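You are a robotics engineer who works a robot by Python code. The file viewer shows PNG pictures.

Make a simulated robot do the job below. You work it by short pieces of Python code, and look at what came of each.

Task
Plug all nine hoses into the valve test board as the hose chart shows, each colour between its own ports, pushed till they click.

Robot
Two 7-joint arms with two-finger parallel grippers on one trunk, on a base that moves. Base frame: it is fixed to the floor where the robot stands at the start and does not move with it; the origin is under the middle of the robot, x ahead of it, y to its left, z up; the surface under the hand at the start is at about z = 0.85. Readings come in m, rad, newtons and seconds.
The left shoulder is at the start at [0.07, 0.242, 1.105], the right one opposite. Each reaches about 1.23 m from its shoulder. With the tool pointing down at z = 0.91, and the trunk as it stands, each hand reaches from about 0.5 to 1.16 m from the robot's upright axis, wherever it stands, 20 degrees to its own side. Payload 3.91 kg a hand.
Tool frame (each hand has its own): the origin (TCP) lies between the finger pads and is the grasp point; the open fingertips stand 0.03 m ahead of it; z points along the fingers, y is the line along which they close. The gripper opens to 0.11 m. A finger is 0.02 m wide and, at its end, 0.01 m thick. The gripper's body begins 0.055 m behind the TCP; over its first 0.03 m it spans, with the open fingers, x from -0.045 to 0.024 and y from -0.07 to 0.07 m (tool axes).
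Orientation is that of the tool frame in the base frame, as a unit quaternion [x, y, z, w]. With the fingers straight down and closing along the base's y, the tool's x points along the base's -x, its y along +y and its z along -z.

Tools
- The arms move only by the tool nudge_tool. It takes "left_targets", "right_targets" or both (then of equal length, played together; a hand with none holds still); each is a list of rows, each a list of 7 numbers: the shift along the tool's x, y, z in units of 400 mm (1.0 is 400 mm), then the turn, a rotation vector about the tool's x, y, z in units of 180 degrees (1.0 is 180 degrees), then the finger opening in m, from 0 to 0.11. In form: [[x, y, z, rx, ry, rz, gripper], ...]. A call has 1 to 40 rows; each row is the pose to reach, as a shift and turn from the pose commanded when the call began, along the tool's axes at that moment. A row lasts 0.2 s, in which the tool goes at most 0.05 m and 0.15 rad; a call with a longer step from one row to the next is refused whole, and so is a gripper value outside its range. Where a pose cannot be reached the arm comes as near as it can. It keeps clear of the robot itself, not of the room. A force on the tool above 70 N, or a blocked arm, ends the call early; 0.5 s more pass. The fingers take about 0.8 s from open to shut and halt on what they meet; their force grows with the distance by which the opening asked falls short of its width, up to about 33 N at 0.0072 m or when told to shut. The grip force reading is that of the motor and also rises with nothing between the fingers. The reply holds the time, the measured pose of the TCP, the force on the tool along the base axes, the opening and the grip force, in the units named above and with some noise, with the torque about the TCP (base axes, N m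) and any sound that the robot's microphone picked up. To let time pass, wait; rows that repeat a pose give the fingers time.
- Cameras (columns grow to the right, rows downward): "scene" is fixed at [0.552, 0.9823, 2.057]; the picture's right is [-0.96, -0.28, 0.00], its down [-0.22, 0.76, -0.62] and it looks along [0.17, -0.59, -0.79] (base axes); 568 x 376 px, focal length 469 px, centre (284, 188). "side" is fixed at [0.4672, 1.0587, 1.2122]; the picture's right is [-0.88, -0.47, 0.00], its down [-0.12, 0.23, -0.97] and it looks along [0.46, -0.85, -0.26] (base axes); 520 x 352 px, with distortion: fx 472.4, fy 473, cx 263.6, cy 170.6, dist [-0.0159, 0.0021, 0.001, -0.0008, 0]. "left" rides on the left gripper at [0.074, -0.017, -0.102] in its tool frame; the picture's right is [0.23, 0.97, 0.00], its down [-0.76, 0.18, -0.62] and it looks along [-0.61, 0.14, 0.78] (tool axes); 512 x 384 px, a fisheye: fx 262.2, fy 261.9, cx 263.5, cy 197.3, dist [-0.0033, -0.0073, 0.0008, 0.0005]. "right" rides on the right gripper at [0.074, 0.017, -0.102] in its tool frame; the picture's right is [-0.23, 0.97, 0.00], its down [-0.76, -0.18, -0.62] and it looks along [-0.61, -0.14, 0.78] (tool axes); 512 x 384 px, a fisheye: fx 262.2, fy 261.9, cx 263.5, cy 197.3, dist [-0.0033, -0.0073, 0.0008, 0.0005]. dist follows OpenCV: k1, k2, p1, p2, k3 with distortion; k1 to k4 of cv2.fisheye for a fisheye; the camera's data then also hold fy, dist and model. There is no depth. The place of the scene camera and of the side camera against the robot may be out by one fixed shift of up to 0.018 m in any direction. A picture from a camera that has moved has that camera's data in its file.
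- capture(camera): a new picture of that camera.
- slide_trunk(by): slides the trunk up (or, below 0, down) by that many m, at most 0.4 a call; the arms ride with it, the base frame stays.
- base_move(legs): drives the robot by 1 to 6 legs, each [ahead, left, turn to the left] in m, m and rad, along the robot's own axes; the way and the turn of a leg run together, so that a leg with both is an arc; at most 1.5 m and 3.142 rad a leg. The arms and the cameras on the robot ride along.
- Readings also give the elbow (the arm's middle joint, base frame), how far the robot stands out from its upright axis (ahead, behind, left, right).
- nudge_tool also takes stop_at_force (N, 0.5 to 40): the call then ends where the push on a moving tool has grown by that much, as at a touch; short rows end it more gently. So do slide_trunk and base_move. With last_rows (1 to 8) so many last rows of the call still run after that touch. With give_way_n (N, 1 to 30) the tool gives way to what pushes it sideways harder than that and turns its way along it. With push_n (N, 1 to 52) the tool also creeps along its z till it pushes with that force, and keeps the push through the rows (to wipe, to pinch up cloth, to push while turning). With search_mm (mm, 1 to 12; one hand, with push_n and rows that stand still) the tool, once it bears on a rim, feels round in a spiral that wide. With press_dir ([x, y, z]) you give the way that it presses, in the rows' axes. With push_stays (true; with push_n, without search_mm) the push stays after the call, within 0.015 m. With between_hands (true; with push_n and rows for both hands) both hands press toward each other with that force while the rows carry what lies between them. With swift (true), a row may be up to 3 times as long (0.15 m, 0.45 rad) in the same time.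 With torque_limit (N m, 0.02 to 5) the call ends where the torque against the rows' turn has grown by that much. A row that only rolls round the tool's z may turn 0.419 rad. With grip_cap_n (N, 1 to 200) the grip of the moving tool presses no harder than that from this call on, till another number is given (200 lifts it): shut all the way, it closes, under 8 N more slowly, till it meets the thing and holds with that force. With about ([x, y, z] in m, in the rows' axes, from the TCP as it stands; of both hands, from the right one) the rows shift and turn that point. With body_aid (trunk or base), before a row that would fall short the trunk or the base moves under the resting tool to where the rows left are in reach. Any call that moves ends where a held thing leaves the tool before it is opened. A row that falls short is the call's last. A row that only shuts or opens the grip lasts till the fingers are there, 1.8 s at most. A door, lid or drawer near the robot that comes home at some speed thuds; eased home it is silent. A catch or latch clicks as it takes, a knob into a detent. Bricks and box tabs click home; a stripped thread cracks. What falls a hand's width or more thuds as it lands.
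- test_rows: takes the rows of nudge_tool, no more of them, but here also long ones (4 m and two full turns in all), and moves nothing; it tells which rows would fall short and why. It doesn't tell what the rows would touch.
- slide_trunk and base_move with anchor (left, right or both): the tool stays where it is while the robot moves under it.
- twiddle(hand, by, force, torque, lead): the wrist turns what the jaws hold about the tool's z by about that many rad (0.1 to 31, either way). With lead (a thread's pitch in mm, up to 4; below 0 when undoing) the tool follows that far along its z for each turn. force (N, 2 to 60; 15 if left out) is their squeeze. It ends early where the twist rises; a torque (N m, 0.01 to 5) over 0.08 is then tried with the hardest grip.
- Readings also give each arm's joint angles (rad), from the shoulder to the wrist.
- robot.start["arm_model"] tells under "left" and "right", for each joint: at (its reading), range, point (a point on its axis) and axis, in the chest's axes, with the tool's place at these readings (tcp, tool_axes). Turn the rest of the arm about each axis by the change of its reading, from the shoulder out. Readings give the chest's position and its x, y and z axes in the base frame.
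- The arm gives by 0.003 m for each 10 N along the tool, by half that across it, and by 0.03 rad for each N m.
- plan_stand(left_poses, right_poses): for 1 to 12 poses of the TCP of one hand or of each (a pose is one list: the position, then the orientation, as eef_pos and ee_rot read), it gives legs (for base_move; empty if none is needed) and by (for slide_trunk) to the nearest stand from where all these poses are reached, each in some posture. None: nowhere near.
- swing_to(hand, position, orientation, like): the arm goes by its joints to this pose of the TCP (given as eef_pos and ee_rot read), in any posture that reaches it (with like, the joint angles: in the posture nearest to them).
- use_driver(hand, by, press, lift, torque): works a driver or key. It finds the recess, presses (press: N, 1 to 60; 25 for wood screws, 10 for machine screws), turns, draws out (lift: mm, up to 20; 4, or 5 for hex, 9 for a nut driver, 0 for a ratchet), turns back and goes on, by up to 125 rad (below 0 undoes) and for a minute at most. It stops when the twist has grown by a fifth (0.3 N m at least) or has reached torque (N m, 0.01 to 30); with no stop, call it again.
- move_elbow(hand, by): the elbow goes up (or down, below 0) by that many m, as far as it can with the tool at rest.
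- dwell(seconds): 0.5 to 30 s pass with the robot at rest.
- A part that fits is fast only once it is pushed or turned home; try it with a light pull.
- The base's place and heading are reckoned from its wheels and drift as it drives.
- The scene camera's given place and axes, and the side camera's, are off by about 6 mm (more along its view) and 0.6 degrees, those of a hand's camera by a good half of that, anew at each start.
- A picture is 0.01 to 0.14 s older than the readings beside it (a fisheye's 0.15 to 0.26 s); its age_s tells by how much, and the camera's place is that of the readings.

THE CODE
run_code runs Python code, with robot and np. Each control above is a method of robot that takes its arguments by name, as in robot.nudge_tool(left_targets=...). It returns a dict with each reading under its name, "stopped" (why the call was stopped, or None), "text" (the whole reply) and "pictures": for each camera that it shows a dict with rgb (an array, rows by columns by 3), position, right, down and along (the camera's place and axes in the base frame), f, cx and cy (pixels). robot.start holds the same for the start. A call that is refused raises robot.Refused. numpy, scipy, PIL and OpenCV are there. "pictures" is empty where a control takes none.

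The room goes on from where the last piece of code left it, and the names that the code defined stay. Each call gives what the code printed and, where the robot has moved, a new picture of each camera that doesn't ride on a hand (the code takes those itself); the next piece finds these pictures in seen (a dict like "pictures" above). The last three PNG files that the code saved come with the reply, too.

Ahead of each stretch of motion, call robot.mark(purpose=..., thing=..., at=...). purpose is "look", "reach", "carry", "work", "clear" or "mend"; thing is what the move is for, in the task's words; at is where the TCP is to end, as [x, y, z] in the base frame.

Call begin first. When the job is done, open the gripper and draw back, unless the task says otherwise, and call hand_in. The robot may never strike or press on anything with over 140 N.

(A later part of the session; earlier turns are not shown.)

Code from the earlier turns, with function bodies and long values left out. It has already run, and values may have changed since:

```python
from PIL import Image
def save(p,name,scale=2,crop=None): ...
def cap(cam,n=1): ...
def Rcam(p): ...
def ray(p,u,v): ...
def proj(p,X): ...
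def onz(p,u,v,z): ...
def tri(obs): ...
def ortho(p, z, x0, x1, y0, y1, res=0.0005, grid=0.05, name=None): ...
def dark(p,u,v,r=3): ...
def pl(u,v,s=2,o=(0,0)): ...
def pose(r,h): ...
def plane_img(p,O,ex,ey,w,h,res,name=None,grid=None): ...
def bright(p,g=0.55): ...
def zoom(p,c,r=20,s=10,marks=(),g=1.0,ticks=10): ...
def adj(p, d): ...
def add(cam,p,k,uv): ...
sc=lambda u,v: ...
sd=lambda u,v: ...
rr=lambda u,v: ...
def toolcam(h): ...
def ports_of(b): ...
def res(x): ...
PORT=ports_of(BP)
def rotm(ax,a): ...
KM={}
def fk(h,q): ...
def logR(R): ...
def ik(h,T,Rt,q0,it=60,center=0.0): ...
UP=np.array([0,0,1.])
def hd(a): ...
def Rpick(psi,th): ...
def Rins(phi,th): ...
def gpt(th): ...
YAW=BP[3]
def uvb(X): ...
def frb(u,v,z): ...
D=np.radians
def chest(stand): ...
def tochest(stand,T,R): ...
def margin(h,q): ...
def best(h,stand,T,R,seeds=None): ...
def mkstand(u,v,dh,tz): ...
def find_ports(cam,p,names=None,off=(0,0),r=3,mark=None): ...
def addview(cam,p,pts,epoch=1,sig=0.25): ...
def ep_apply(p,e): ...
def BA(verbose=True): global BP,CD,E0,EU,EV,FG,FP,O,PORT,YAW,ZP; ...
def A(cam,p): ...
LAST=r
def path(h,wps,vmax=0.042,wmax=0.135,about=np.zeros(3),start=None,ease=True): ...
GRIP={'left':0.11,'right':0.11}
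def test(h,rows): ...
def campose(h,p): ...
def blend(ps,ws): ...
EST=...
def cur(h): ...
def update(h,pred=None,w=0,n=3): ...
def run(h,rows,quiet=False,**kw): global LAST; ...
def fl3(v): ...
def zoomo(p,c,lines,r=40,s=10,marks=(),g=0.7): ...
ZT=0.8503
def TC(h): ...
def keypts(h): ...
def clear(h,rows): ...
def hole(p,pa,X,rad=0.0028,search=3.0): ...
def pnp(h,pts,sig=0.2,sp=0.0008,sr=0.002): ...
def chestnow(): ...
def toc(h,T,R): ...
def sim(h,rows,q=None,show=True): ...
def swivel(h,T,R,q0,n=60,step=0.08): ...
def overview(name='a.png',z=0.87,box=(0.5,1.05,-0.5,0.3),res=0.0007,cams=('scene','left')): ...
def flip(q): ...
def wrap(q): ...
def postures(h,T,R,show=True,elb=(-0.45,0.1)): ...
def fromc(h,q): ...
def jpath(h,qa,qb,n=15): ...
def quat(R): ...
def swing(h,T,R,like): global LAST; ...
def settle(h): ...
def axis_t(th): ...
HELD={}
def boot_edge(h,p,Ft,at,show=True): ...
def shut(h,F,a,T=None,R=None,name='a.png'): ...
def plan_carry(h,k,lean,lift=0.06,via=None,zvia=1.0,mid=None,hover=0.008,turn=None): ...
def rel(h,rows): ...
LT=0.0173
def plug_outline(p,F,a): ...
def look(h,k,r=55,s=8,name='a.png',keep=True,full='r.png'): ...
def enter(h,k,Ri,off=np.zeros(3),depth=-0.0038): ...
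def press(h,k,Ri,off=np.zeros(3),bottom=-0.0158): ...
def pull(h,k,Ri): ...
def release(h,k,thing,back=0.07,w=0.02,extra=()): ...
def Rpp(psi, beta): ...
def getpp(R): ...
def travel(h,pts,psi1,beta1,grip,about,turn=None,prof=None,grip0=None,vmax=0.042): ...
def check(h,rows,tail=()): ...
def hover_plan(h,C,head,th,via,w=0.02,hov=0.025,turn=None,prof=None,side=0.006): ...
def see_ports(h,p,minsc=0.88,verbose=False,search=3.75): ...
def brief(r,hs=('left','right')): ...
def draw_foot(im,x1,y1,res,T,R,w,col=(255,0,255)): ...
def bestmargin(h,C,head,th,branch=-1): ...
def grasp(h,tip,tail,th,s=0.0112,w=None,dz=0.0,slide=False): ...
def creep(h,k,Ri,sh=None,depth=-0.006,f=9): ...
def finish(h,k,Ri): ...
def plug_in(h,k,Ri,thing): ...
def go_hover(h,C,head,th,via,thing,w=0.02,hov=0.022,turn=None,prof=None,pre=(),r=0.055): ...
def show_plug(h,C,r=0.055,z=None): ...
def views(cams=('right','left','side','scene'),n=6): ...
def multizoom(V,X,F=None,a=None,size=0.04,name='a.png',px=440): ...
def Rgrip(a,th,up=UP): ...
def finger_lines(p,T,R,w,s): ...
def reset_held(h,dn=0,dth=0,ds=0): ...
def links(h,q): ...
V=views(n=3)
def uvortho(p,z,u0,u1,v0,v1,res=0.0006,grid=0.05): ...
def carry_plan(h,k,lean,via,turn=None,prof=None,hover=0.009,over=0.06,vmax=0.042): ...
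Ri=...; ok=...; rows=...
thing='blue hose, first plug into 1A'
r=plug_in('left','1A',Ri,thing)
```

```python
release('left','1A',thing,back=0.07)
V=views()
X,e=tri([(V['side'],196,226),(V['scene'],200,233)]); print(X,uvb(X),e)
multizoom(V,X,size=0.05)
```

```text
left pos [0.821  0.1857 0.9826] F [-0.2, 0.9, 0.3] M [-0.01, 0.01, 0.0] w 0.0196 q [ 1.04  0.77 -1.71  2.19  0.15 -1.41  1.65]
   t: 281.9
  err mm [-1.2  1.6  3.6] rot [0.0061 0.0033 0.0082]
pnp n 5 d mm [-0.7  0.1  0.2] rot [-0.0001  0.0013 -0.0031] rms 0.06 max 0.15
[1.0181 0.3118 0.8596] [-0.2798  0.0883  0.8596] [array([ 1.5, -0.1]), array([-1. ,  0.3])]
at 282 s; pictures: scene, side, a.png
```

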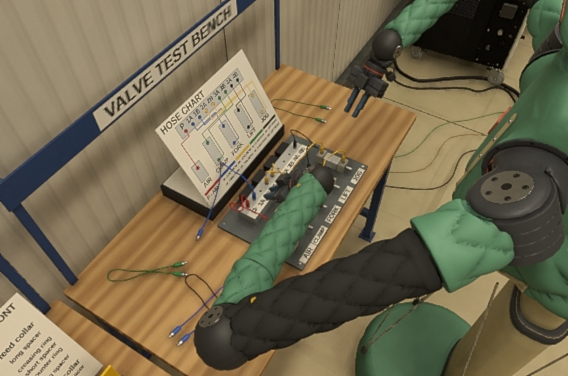

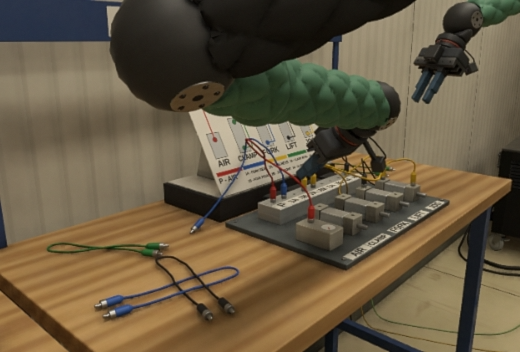

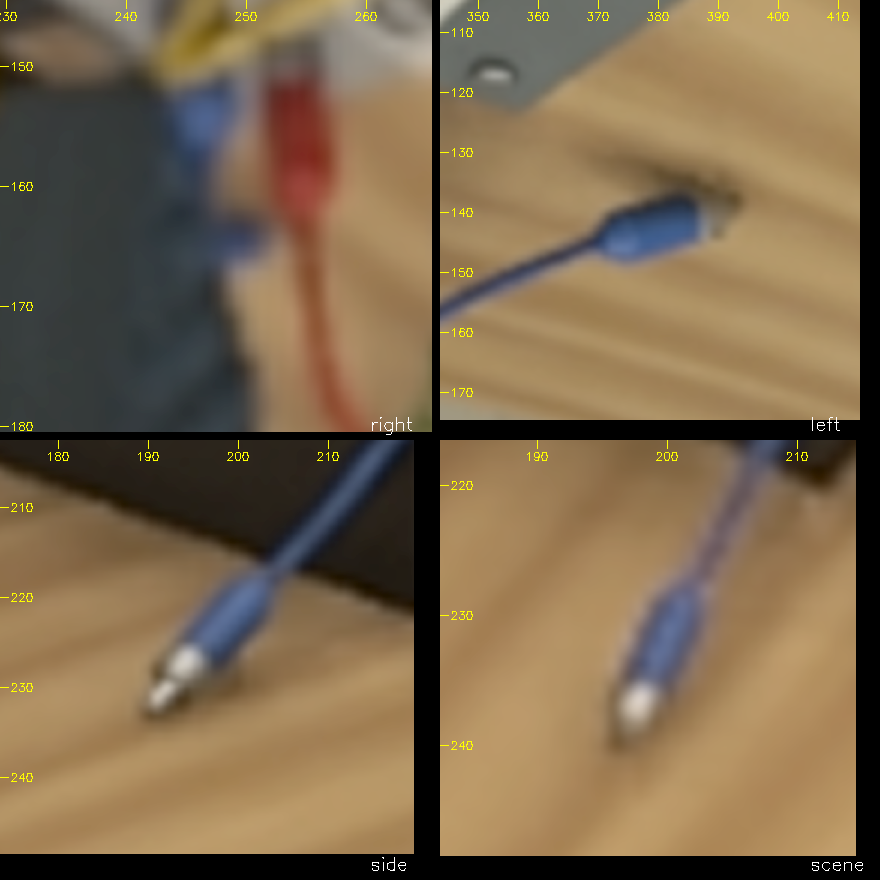

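```python
tip,e1=tri([(V['side'],189.6,233.2),(V['scene'],196.4,240.4),(V['left'],394,138)])
tail,e2=tri([(V['side'],203.8,217.6),(V['scene'],202.4,227.7),(V['left'],370,144.7)])
a=(tip-tail); L=np.linalg.norm(a); a/=L
print(tip,tail,L,e1,e2,'head',np.degrees(np.arctan2(a[1],a[0])),'dip',np.degrees(np.arcsin(-a[2])),uvb(tip),uvb(tail))
print(LT)
F=(tip+tail)/2+a*(0.0255-LT)/2
multizoom(V,(tip+tail)/2,F,a,size=0.04)
save(V['side'],'b.png',2); save(V['scene'],'r.png',2.2)
```

```text
[1.02   0.3342 0.8512] [1.0119 0.2965 0.8722] 0.043924709598040165 [array([0.8, 0. ]), array([-0.5,  0.3]), array([-0.3,  0.3])] [array([0.2, 0.7]), array([-0.1, -0.2]), array([0.1, 0.8])] head 77.86693841766919 dip 28.647218774053904 [-0.3019  0.0847  0.8512] [-0.2634  0.0859  0.8722]
0.0173
at 282 s; pictures: a.png, b.png, r.png
```

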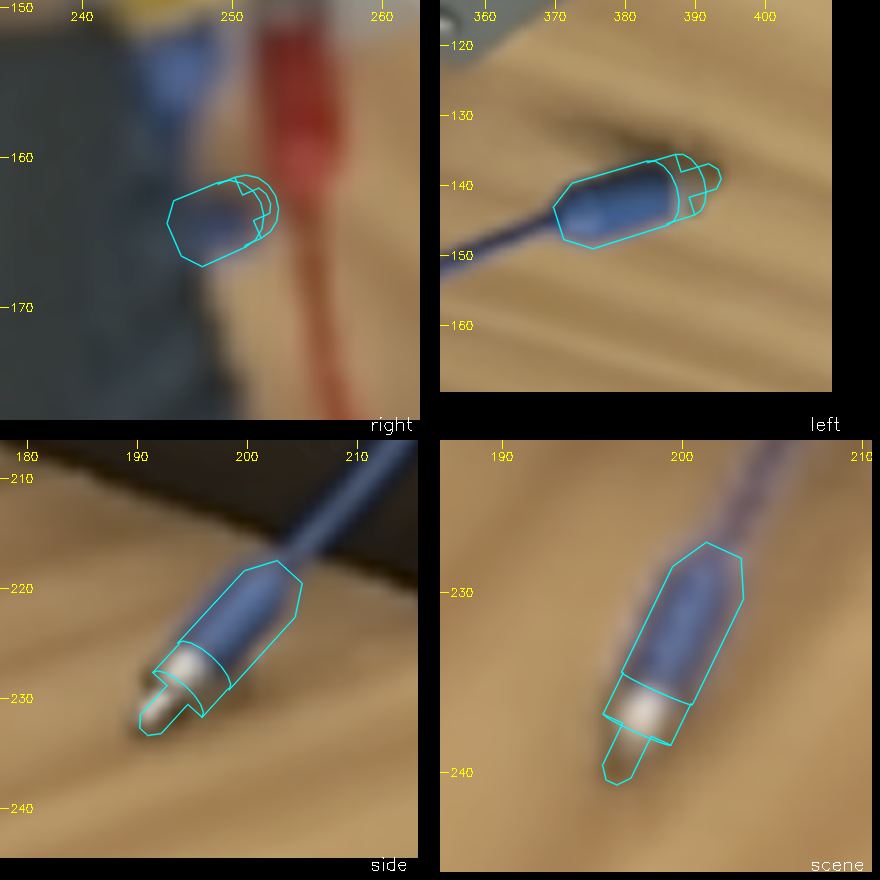

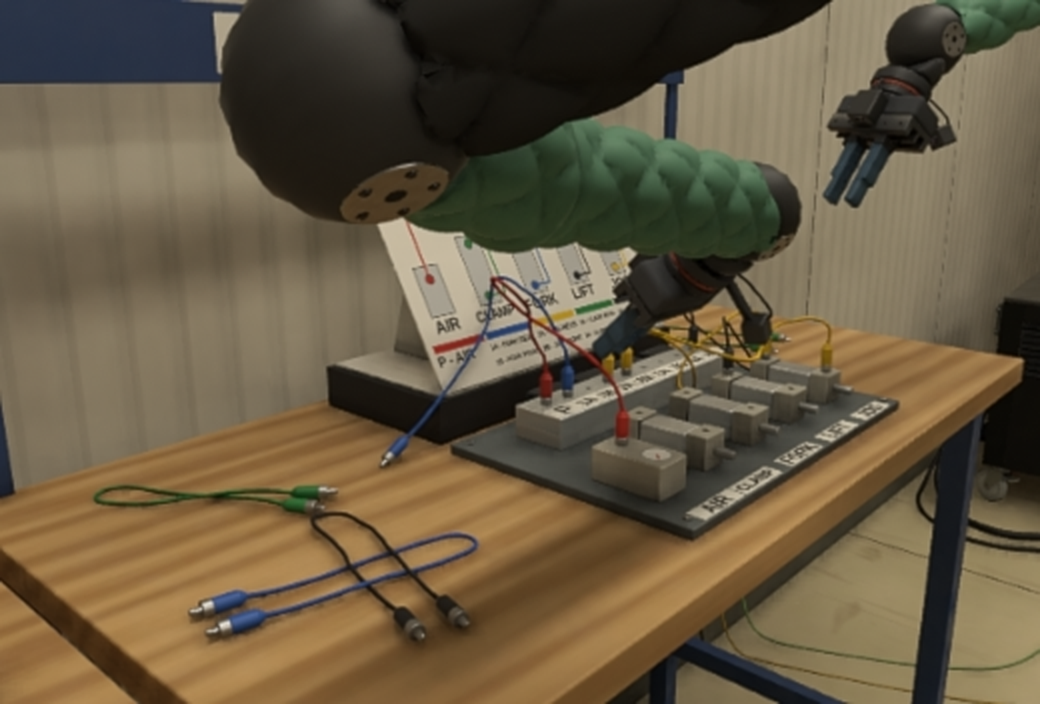

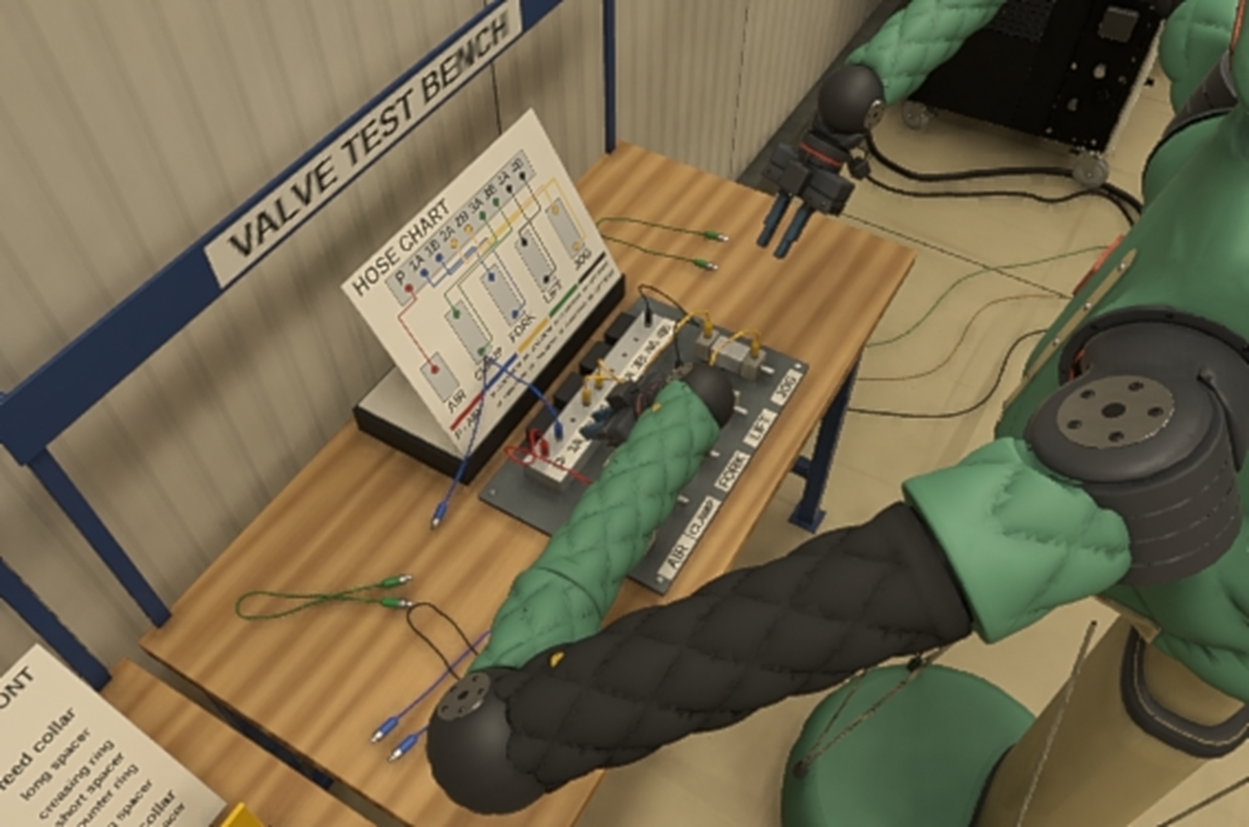

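```python
def slant_hover(h,F,a,th,via,thing,prof=None,turn=None,w=0.02,hov=0.02,s=0.0112,go=True,over=0.07):
    gg=gpt(th); G=F-s*a; psi=np.arctan2(a[1],a[0]); beta=th+np.arcsin(-a[2]); Rg=Rpick(psi,beta)
    n=UP-(UP@a)*a; n/=np.linalg.norm(n); d=(n-Rg[:,2]); d/=np.linalg.norm(d)
    rows=travel(h,list(via)+[G+d*hov+[0,0,over],G+d*hov],psi,beta,w,gg,turn,prof)
    ok=check(h,rows,[(G-Rg@gg,Rg,w)])
    K=keypts(h); U=np.array([uvb(G-Rg@gg+Rg@k) for k in K]); print('body u',U[:8,0].min().round(3),U[:8,0].max().round(3),'v',U[:8,1].min().round(3),U[:8,1].max().round(3),'low',U[:,2].min().round(4))
    if ok and go:
        robot.mark(purpose='reach',thing=thing,at=fl3(G-Rg@gg)); run(h,rows); settle(h)
    return rows,ok
th=D(55); thing='blue hose 1A-FORK rear, second plug'
T,R=cur('left'); p0=T+R@gpt(th); print(uvb(p0))
rows,ok=slant_hover('left',F,a,th,[p0+[-0.01,0,0.07],frb(-0.20,-0.02,1.11),frb(-0.30,0.07,1.07)],thing,prof=[0.05,0.5,0.95,1,1],go=False,over=0.06)
Q,M,E=sim('left',rows,show=False)
for i in range(0,len(rows),3): print(np.round([uvb(x) for x in links('left',Q[i])[4:]],3).tolist())
```

```text
[-0.1093 -0.0512  0.9692]
yaw -88 pitch -51
sim end [ 1.33  0.73 -1.91  1.55  1.3  -1.16 -0.61] min margin 0.21 j4 row 3 maxerr 0.0001
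clear body/fingers/chart [0.1097 0.03   0.0356] [ 0 19 19] 20
21 rows: every row is in reach
body u -0.3 -0.224 v 0.015 0.157 low 0.8604
[[-0.446, -0.229, 1.189], [-0.11, -0.21, 1.139], [-0.11, -0.172, 1.099], [-0.109, -0.077, 1.003]]
[[-0.486, -0.222, 1.28], [-0.15, -0.185, 1.242], [-0.143, -0.153, 1.197], [-0.125, -0.076, 1.088]]
[[-0.544, -0.222, 1.351], [-0.226, -0.113, 1.299], [-0.214, -0.094, 1.249], [-0.184, -0.047, 1.126]]
[[-0.564, -0.197, 1.377], [-0.273, -0.034, 1.315], [-0.263, -0.026, 1.262], [-0.24, -0.005, 1.13]]
[[-0.561, -0.155, 1.379], [-0.299, 0.046, 1.302], [-0.298, 0.048, 1.247], [-0.295, 0.053, 1.112]]
[[-0.528, -0.117, 1.337], [-0.276, 0.081, 1.225], [-0.281, 0.081, 1.171], [-0.293, 0.08, 1.036]]
[[-0.502, -0.102, 1.264], [-0.263, 0.086, 1.112], [-0.269, 0.086, 1.057], [-0.284, 0.085, 0.923]]
at 282 s; pictures: scene, side
```

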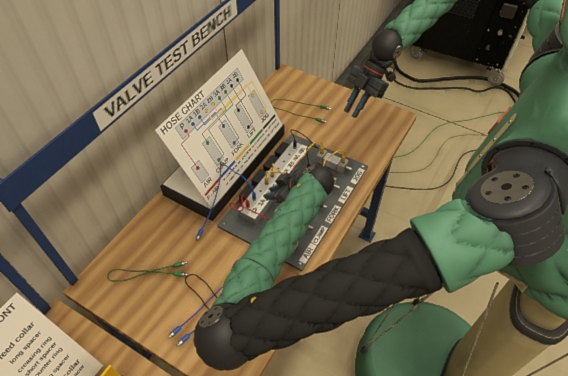

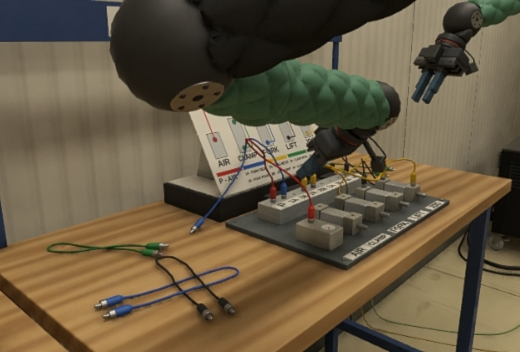

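```python
c1=uvb(tri([(V['scene'],342/2.2,287/2.2),(V['side'],348/2,143/2)])[0]); c2=uvb(tri([(V['scene'],463/2.2,457/2.2),(V['side'],442/2,392/2)])[0]); print(c1,c2)
if min(c1[0],c2[0])>-0.215:
    rows,ok=slant_hover('left',F,a,th,[p0+[-0.01,0,0.07],frb(-0.20,-0.02,1.11),frb(-0.30,0.07,1.07)],thing,prof=[0.05,0.5,0.95,1,1],over=0.06)
    V=views(); multizoom(V,(tip+tail)/2,F,a,size=0.04); save(V['left'],'r.png',1.5)
```

```text
[-0.2108  0.2316  1.1646] [-0.2097  0.09    0.907 ]
yaw -88 pitch -51
sim end [ 1.33  0.73 -1.91  1.55  1.3  -1.16 -0.61] min margin 0.21 j4 row 3 maxerr 0.0001
clear body/fingers/chart [0.1097 0.03   0.0356] [ 0 19 19] 20
21 rows: every row is in reach
body u -0.3 -0.224 v 0.015 0.157 low 0.8604
left pos [1.0186 0.3153 0.9077] F [-0.1, -0.4, -0.9] M [-0.03, -0.02, 0.0] w 0.0196 q [ 1.35  0.75 -1.89  1.57  1.31 -1.19 -0.61]
   t: 286.3
  err mm [ 2.5 -0.4 -2.9] rot [-0.0013  0.0013  0.002 ]
{}
at 286 s; pictures: scene, side, a.png, r.png
```

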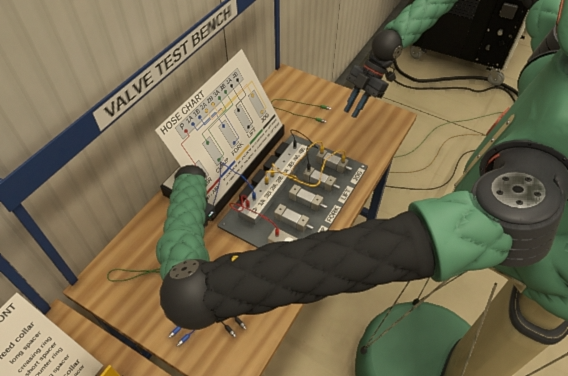

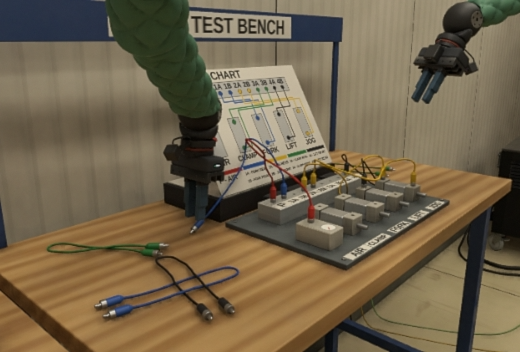

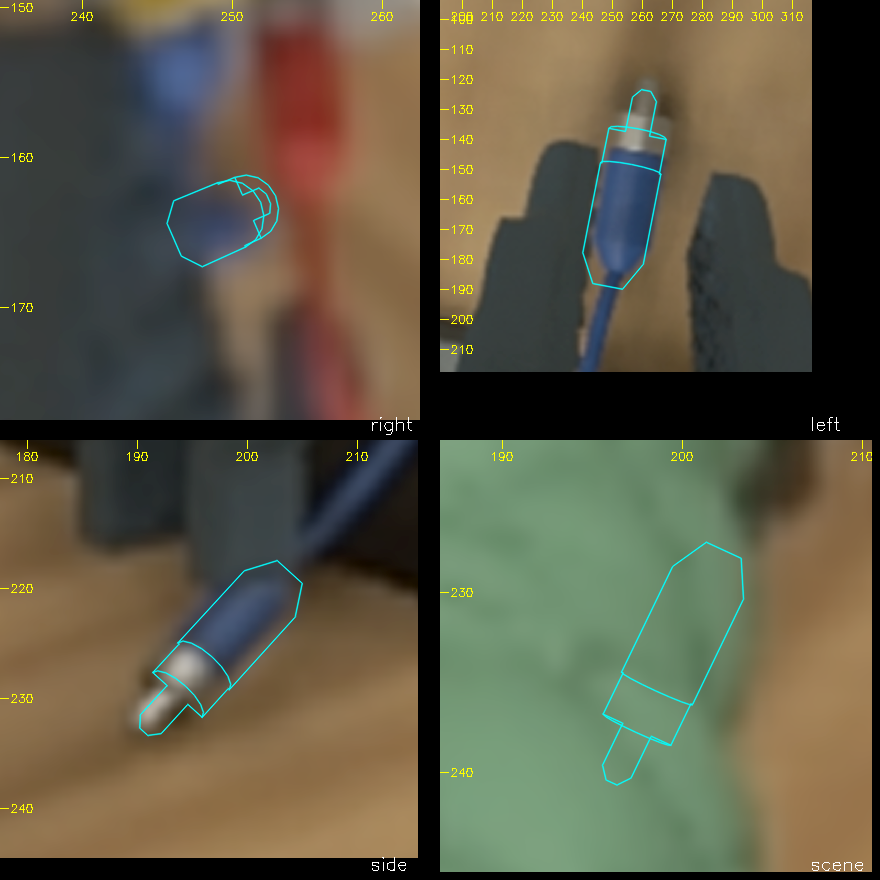

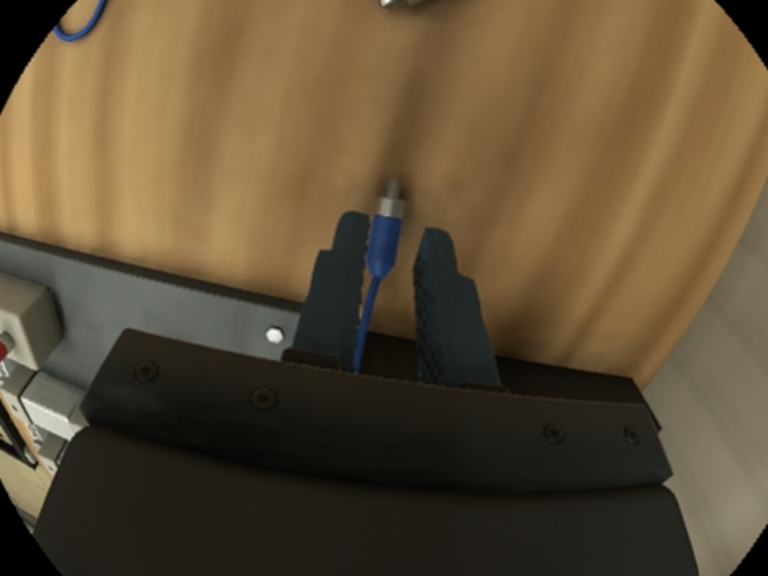

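```python
tip2=onz(V['left'],262.3,119.8,ZT+0.0011); tail2,e=tri([(V['left'],251.3,185.0),(V['side'],203.6,217.7)])
tp,e0=tri([(V['left'],262.3,119.8),(V['side'],189.6,233.0)])
a2=tip2-tail2; L=np.linalg.norm(a2); a2/=L; print(tip2,tp,tail2,L,e,e0,'head',np.degrees(np.arctan2(a2[1],a2[0])),'dip',np.degrees(np.arcsin(-a2[2])))
F2=(tip2+tail2)/2+a2*(0.0255-LT)/2
im1=zoomo(V['left'],(257,152),plug_outline(V['left'],F2,a2),r=44,s=8); im2=zoomo(V['side'],(197,225),plug_outline(V['side'],F2,a2),r=16,s=22)
Image.fromarray(np.hstack([im1,im2])).save('a.png')
```

```text
[1.0205 0.3363 0.8514] [1.0204 0.3365 0.8524] [1.0127 0.2993 0.8736] 0.04382618657803194 [array([-1.8,  2. ]), array([-0.7,  0.4])] [array([-0.2,  0.1]), array([-0.1,  0. ])] head 78.14159229964243 dip 30.391556925286935
at 286 s; pictures: a.png
```

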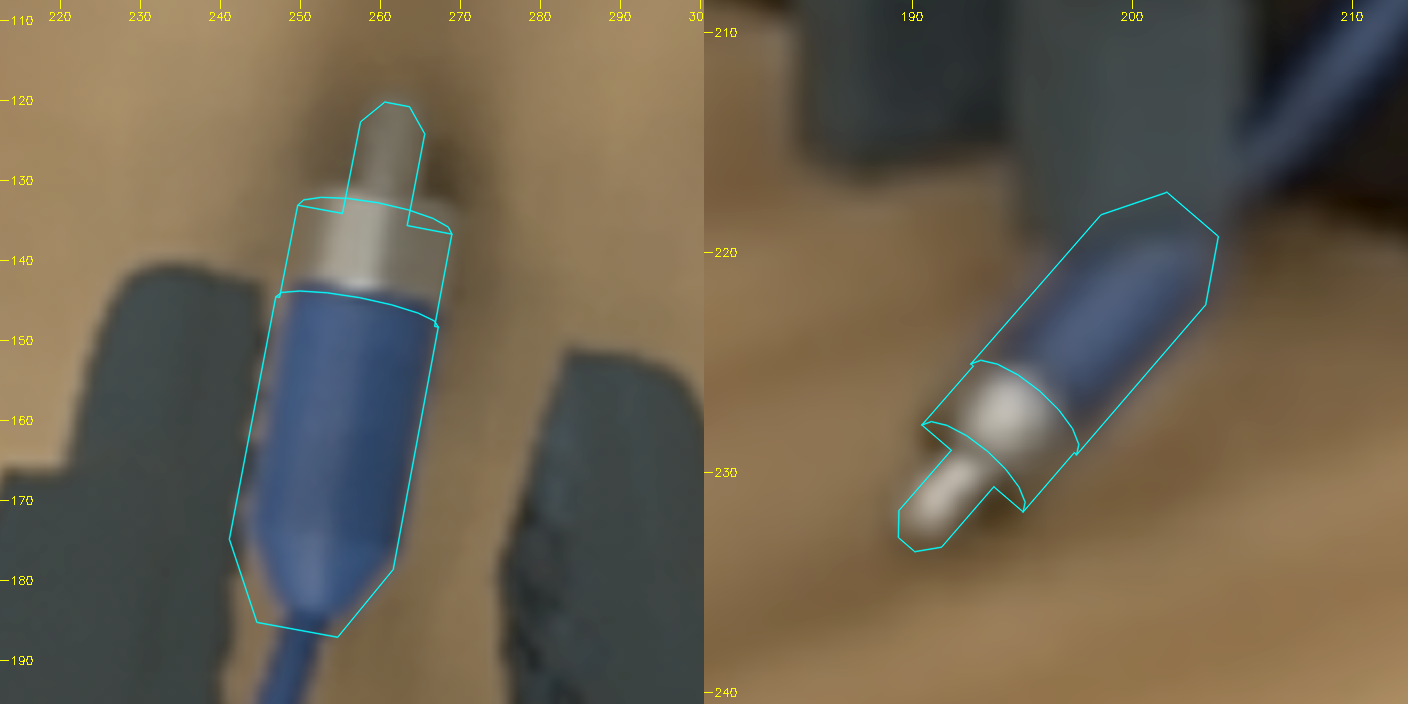

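```python
def slant_grasp(h,tip,a,th,s=0.0112,dn=0.0):
    F=tip-LT*a; gg=gpt(th); n=UP-(UP@a)*a; n/=np.linalg.norm(n); G=F-s*a-dn*n; Rg=Rgrip(a,th); w=GRIP[h]; T,R=cur(h); p=T+R@gg
    d=p-G; d-=(d@Rg[:,1])*Rg[:,1]
    rows=path(h,[(G+0.6*d,Rg,w),(G,Rg,w)],about=gg,vmax=0.008); run(h,rows); settle(h)
    V=views((h,'side'),4); ims=[zoomo(V[h],(263,165),plug_outline(V[h],F,a),r=48,s=7),zoomo(V['side'],proj(V['side'],F),plug_outline(V['side'],F,a),r=16,s=21)]
    Image.fromarray(np.hstack(ims)).save('b.png')
    T,R=cur(h); e=G-(T+R@gg); Fz=LAST[h+'_ft_force'][2]; print('left to go mm',np.round(e*1e3,1))
    if LAST['stopped'] or Fz>4 or np.linalg.norm(e)>0.0025: print('CHECK'); return None
    shut(h,F,a); H=HELD[h]; H['tip']=H['Ft']+LT*H['at']; return H
t3=onz(V['left'],251.3,185.0,0.8725); hd_=np.arctan2(*(tip2-t3)[[1,0]]); print(np.degrees(hd_),np.linalg.norm(tip2-t3))
dip=D(29); a3=np.r_[np.cos(dip)*np.array([np.cos(hd_),np.sin(hd_)]),-np.sin(dip)]
H=slant_grasp('left',tip2+[0,0,0.0003],a3,th); print(H)
```

```text
79.54842894298103 0.042379553764183654
left pos [1.0156 0.3165 0.8914] F [0.7, 0.6, 0.2] M [0.02, 0.03, 0.01] w 0.0196 q [ 1.32  0.74 -1.89  1.56  1.3  -1.17 -0.59]
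   t: 287.3
  err mm [-1.2  0.8  0.6] rot [-0.0031 -0.0028 -0.006 ]
{'FORKf': array([ 1.8, -0.6])}
left to go mm [ 0.4 -0.2 -0.2]
left pos [1.0153 0.316  0.8909] F [0.0, -0.8, 1.1] M [0.0, 0.02, -0.01] w 0.0114 q [ 1.32  0.74 -1.89  1.56  1.3  -1.17 -0.58]
   t: 288.1
  err mm [-1.2  0.6  0. ] rot [-0.0002 -0.0003 -0.0031]
{'FORKf': array([1.2, 0.1])}
ds -0.0007 axis over low corner 0.0050 edge ahead of low corner 0.0104
{'Ft': array([0.0019, 0.    , 0.0318]), 'at': array([0.8197, 0.    , 0.5728]), 'th': np.float64(0.9608216340583519), 'tip': array([0.016 , 0.    , 0.0418])}
at 288 s; pictures: scene, side, b.png, a.png
```

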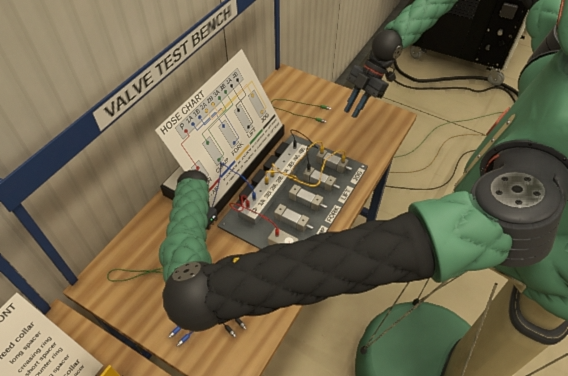

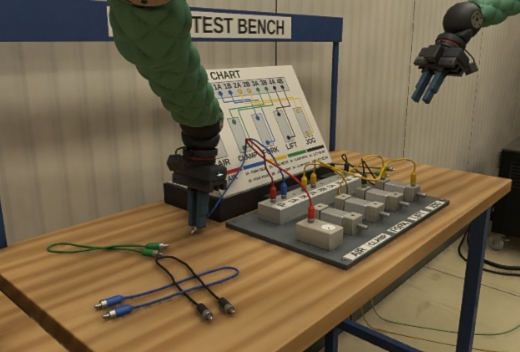

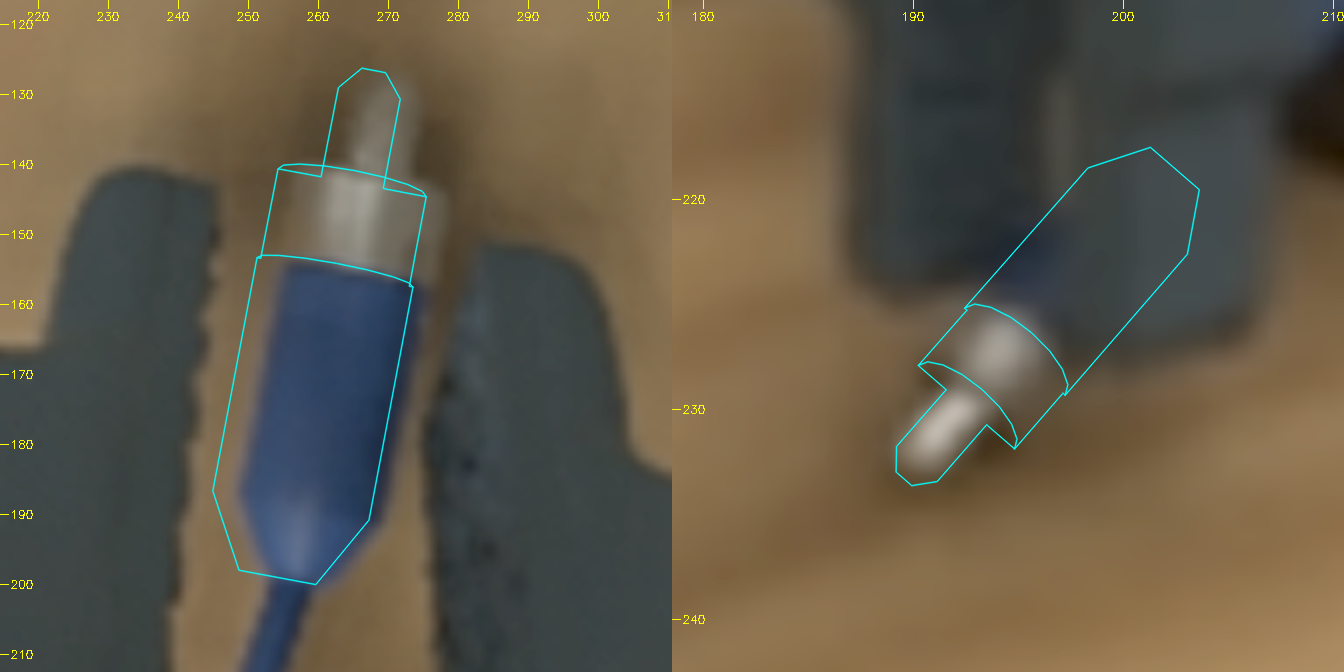

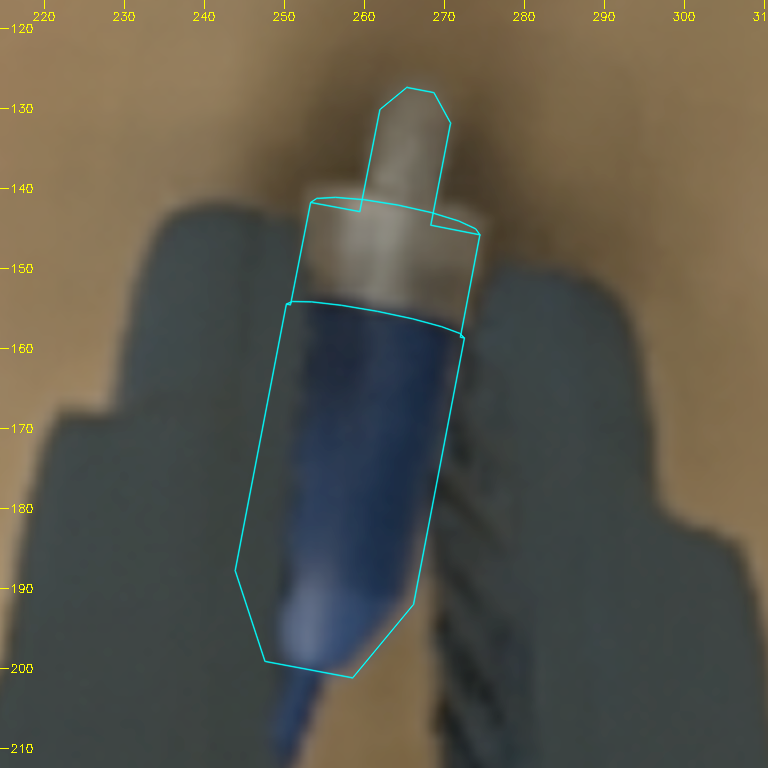

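```python
def over_port(keys,cams=('right','scene','side'),size=0.13,name='a.png',px=560,V=None):
    V=V or views(cams,4); ims=[]; Xc=np.mean([PORT[k] for k in keys],0)+[0,0,0.04]
    for c in cams:
        p=V[c]; r=max(8,int(size*p['f']/np.linalg.norm(Xc-p['position']))); s=max(1,px//(2*r))
        mk=[proj(p,PORT[k]+[0,0,z]) for k in keys for z in np.arange(0,0.121,0.02)]
        im=zoomo(p,proj(p,Xc),[],r=r,s=s,marks=mk); cv=np.zeros((px,px,3),np.uint8); cv[:im.shape[0],:im.shape[1]]=im[:px,:px]; ims.append(cv)
    Image.fromarray(np.hstack(ims)).save(name); return V
V=over_port(['FORKr'])
for lean in (0,-15,-30):
    rows,Ri,ok=carry_plan('left','FORKr',lean,[(0,0.005,0.05),frb(-0.30,0.06,1.10),frb(-0.13,0.02,1.13)],prof=[0,0.1,0.6,1,1],over=0.11)
    Q,M,E=sim('left',rows,show=False); print(lean,ok,np.round(M.min(0),2),np.round([uvb(x) for x in links('left',Q[-1])[3:]],3).tolist())
```

```text
yaw 87 pitch 61
sim end [ 0.98  0.54 -1.87  2.08 -0.13 -1.56  1.83] min margin 0.20 j4 row 17 maxerr 0.0002
clear body/fingers/chart [0.0561 0.0189 0.0367] [22 22  0] 23
26 rows: every row is in reach
0 True [1.4  0.95 0.68 0.2  1.35 0.33 1.19] [[-0.495, -0.224, 1.169], [-0.34, -0.22, 1.116], [-0.01, -0.271, 1.053], [-0.01, -0.226, 1.022], [-0.01, -0.115, 0.944]]
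yaw 72 pitch 61
sim end [ 0.91  0.65 -1.78  2.11 -0.21 -1.28  1.61] min margin 0.19 j4 row 16 maxerr 0.0002
clear body/fingers/chart [0.0561 0.0189 0.0367] [21 21  0] 22
25 rows: every row is in reach
-15 True [1.4  1.06 0.68 0.19 1.35 0.62 1.41] [[-0.546, -0.267, 1.162], [-0.391, -0.248, 1.11], [-0.057, -0.264, 1.053], [-0.045, -0.221, 1.022], [-0.017, -0.114, 0.944]]
yaw 57 pitch 61
sim end [ 0.83  0.74 -1.66  2.11 -0.18 -0.97  1.36] min margin 0.20 j4 row 16 maxerr 0.0001
clear body/fingers/chart [0.0561 0.0189 0.0367] [20 20  0] 21
24 rows: every row is in reach
-30 True [1.4  1.15 0.68 0.2  1.33 0.64 1.66] [[-0.586, -0.308, 1.158], [-0.435, -0.271, 1.107], [-0.101, -0.246, 1.053], [-0.078, -0.207, 1.022], [-0.023, -0.111, 0.944]]
at 288 s; pictures: scene, side, a.png
```

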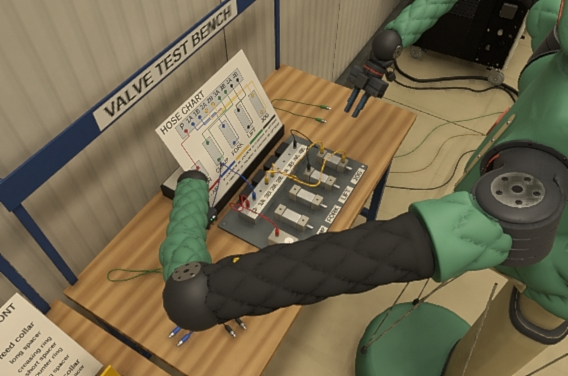

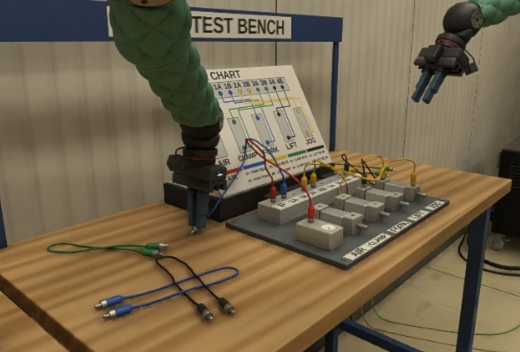

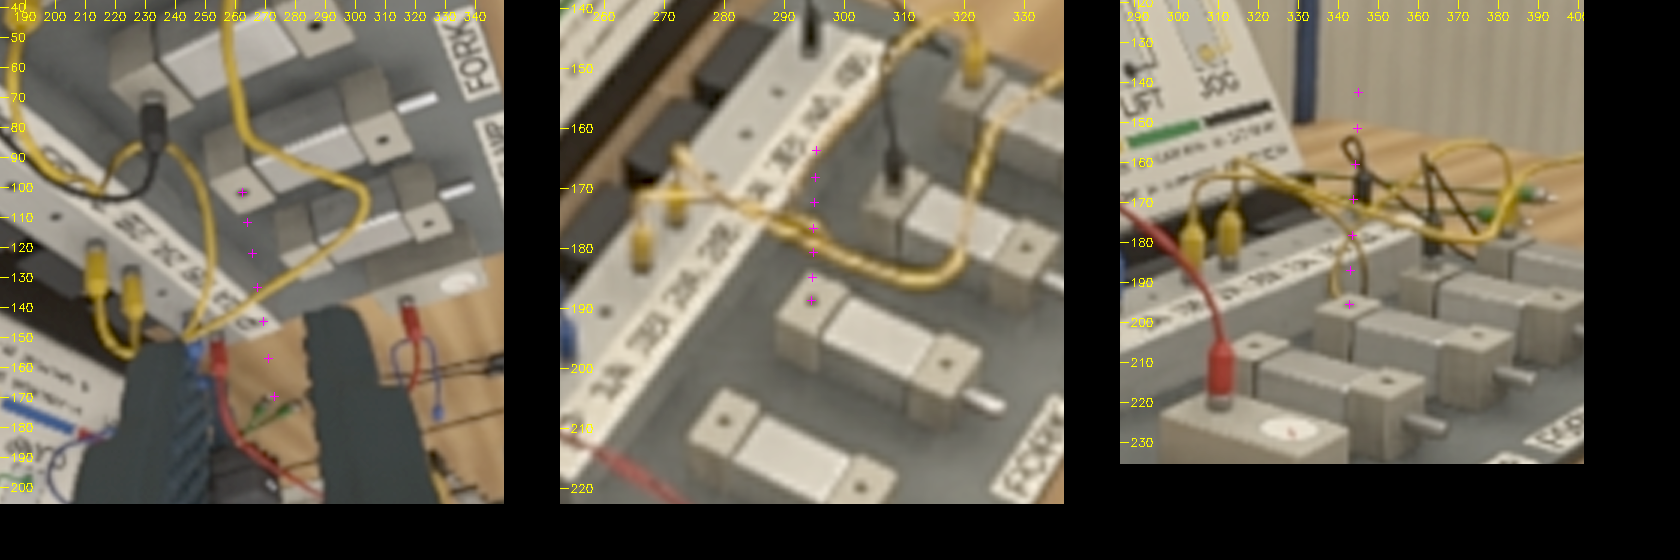

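```python
thing='blue hose, second plug into FORK rear'
rows,Ri,ok=carry_plan('left','FORKr',-28,[(0,0.005,0.05),frb(-0.30,0.06,1.10),frb(-0.14,0.02,1.13),frb(-0.055,-0.095,1.03),frb(-0.045,-0.097,0.93)],prof=[0,0.1,0.6,1,1,1,1],over=0.014)
if ok:
    robot.mark(purpose='carry',thing=thing,at=fl3(rows[-1][0])); run('left',rows); settle('left'); look('left','FORKr')
    V=views(); T,R=EST['left']; H=HELD['left']
    multizoom(V,PORT['FORKr']+[0,0,0.015],T+R@H['Ft'],R@H['at'],size=0.04,name='b.png')
```

```text
yaw 59 pitch 61
sim end [ 0.83  0.73 -1.66  2.12 -0.19 -1.01  1.39] min margin 0.14 j4 row 16 maxerr 0.0001
clear body/fingers/chart [0.0561 0.0189 0.0365] [21 21  0] 22
25 rows: every row is in reach
left pos [0.7646 0.1114 0.9459] F [0.8, 0.4, -0.6] M [0.02, 0.01, -0.01] w 0.0114 q [ 0.83  0.74 -1.62  2.15 -0.14 -1.02  1.34]
   t: 293.0
  err mm [1.8 1.3 1.4] rot [-0.0024  0.0034  0.0004]
pnp n 4 d mm [ 1.2 -0.6  0.2] rot [ 0.0007  0.0009 -0.    ] rms 0.18 max 0.33
pnp n 4 d mm [ 0.  -0.1 -0. ] rot [ 0.0005  0.0005 -0.    ] rms 0.19 max 0.40
tip mm [ 2.3  0.2 10. ]
at 293 s; pictures: scene, side, a.png, r.png, b.png
```

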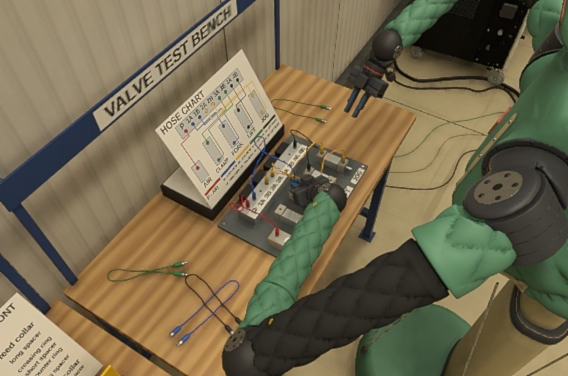

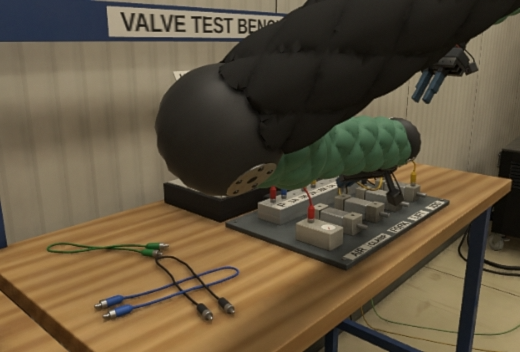

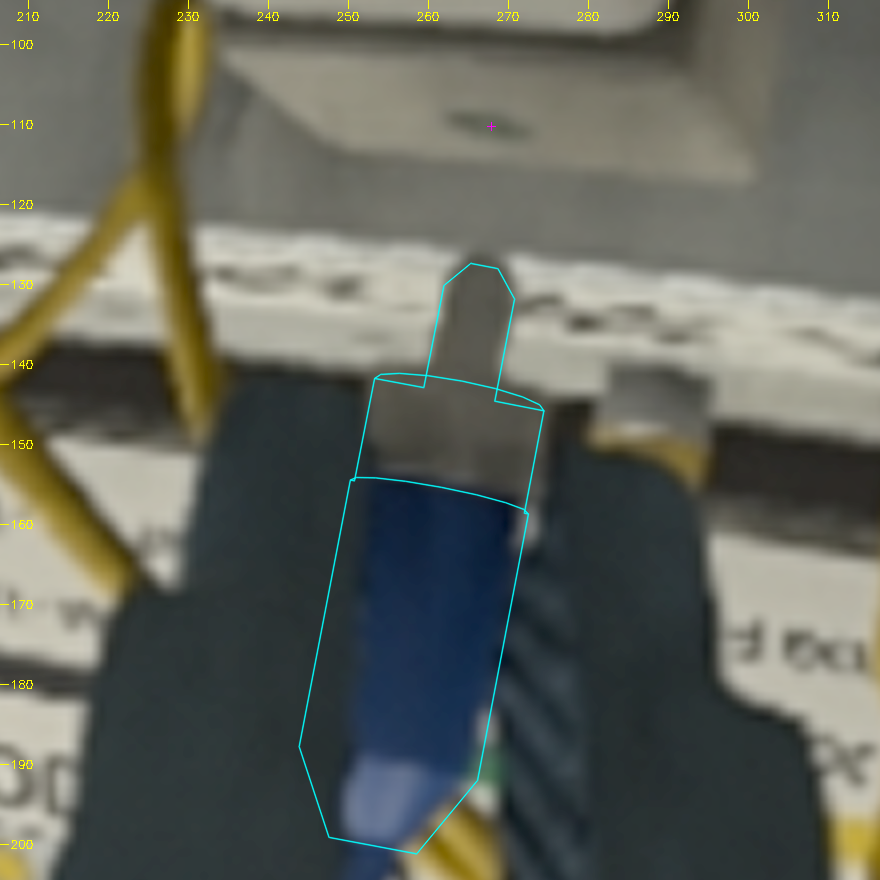

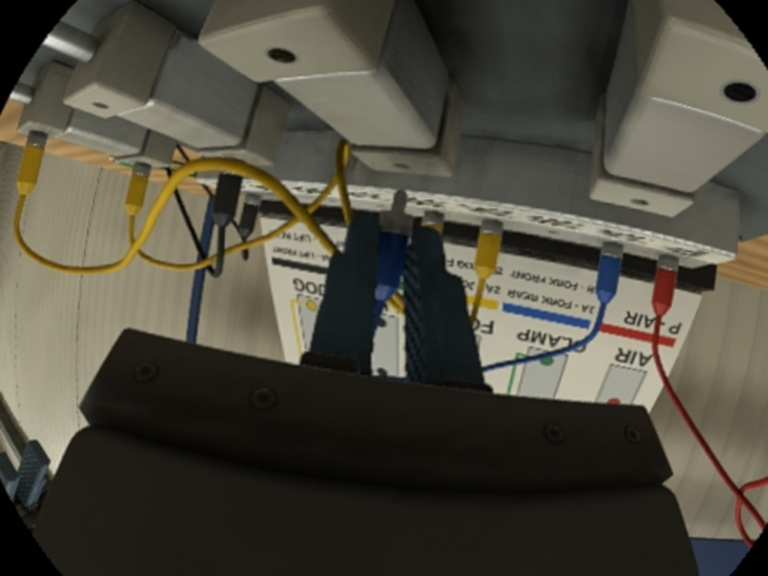

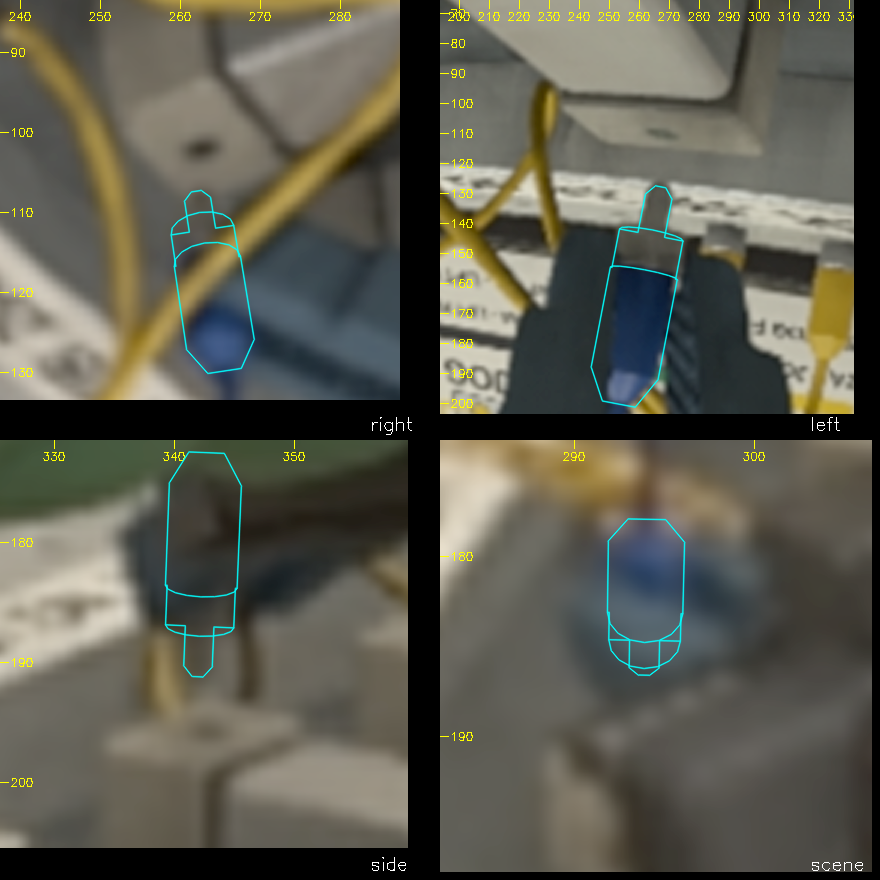

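```python
r=plug_in('left','FORKr',Ri,thing); print(r)
```

```text
left pos [0.7615 0.1109 0.9341] F [3.1, 2.3, 4.7] M [0.05, -0.2, 0.1] w 0.0114 q [ 0.8   0.73 -1.62  2.14 -0.18 -1.02  1.35]
   t: 294.9
  err mm [-1.   0.2  2.3] rot [-0.     -0.0118  0.0027]
{'CLAMPr': array([ 1.3, -3.7]), 'LIFTf': array([ 0.8, -1.9])}
pnp n 2 d mm [-0.1 -0.6  1.6] rot [ 0.0045 -0.002  -0.0009] rms 0.06 max 0.08
tip mm [-0.2 -0.4 -1.4]
left pos [0.7611 0.1108 0.9231] F [0.1, 4.7, 22.9] M [-0.36, -0.48, 0.07] w 0.0115 q [ 0.79  0.73 -1.62  2.12 -0.22 -1.    1.37]
   t: 296.8 ; heard: snap
  err mm [-1.4  0.3  4.4] rot [-0.016  -0.0188  0.0058]
{'FORKf': array([ 0.8, -1.9]), 'LIFTf': array([ 0.2, -0.8])}
pnp n 2 d mm [ 0.  -0.3  0.6] rot [ 0.0011 -0.0001 -0.0001] rms 0.04 max 0.07
tip mm [ -0.2  -0.3 -10.2]
left pos [0.7617 0.1096 0.9262] F [0.4, 0.8, -9.1] M [0.2, 0.16, 0.06] w 0.0114 q [ 0.8   0.73 -1.62  2.13 -0.17 -1.02  1.35]
   t: 297.7
  err mm [-1.  -0.1 -4.5] rot [0.0057 0.0062 0.0065]
{'LIFTf': array([-0.1,  1. ])}
tip mm [-0.7  0.4 -9.4]
HOLDS FORKr
True
at 298 s; pictures: scene, side, a.png
```

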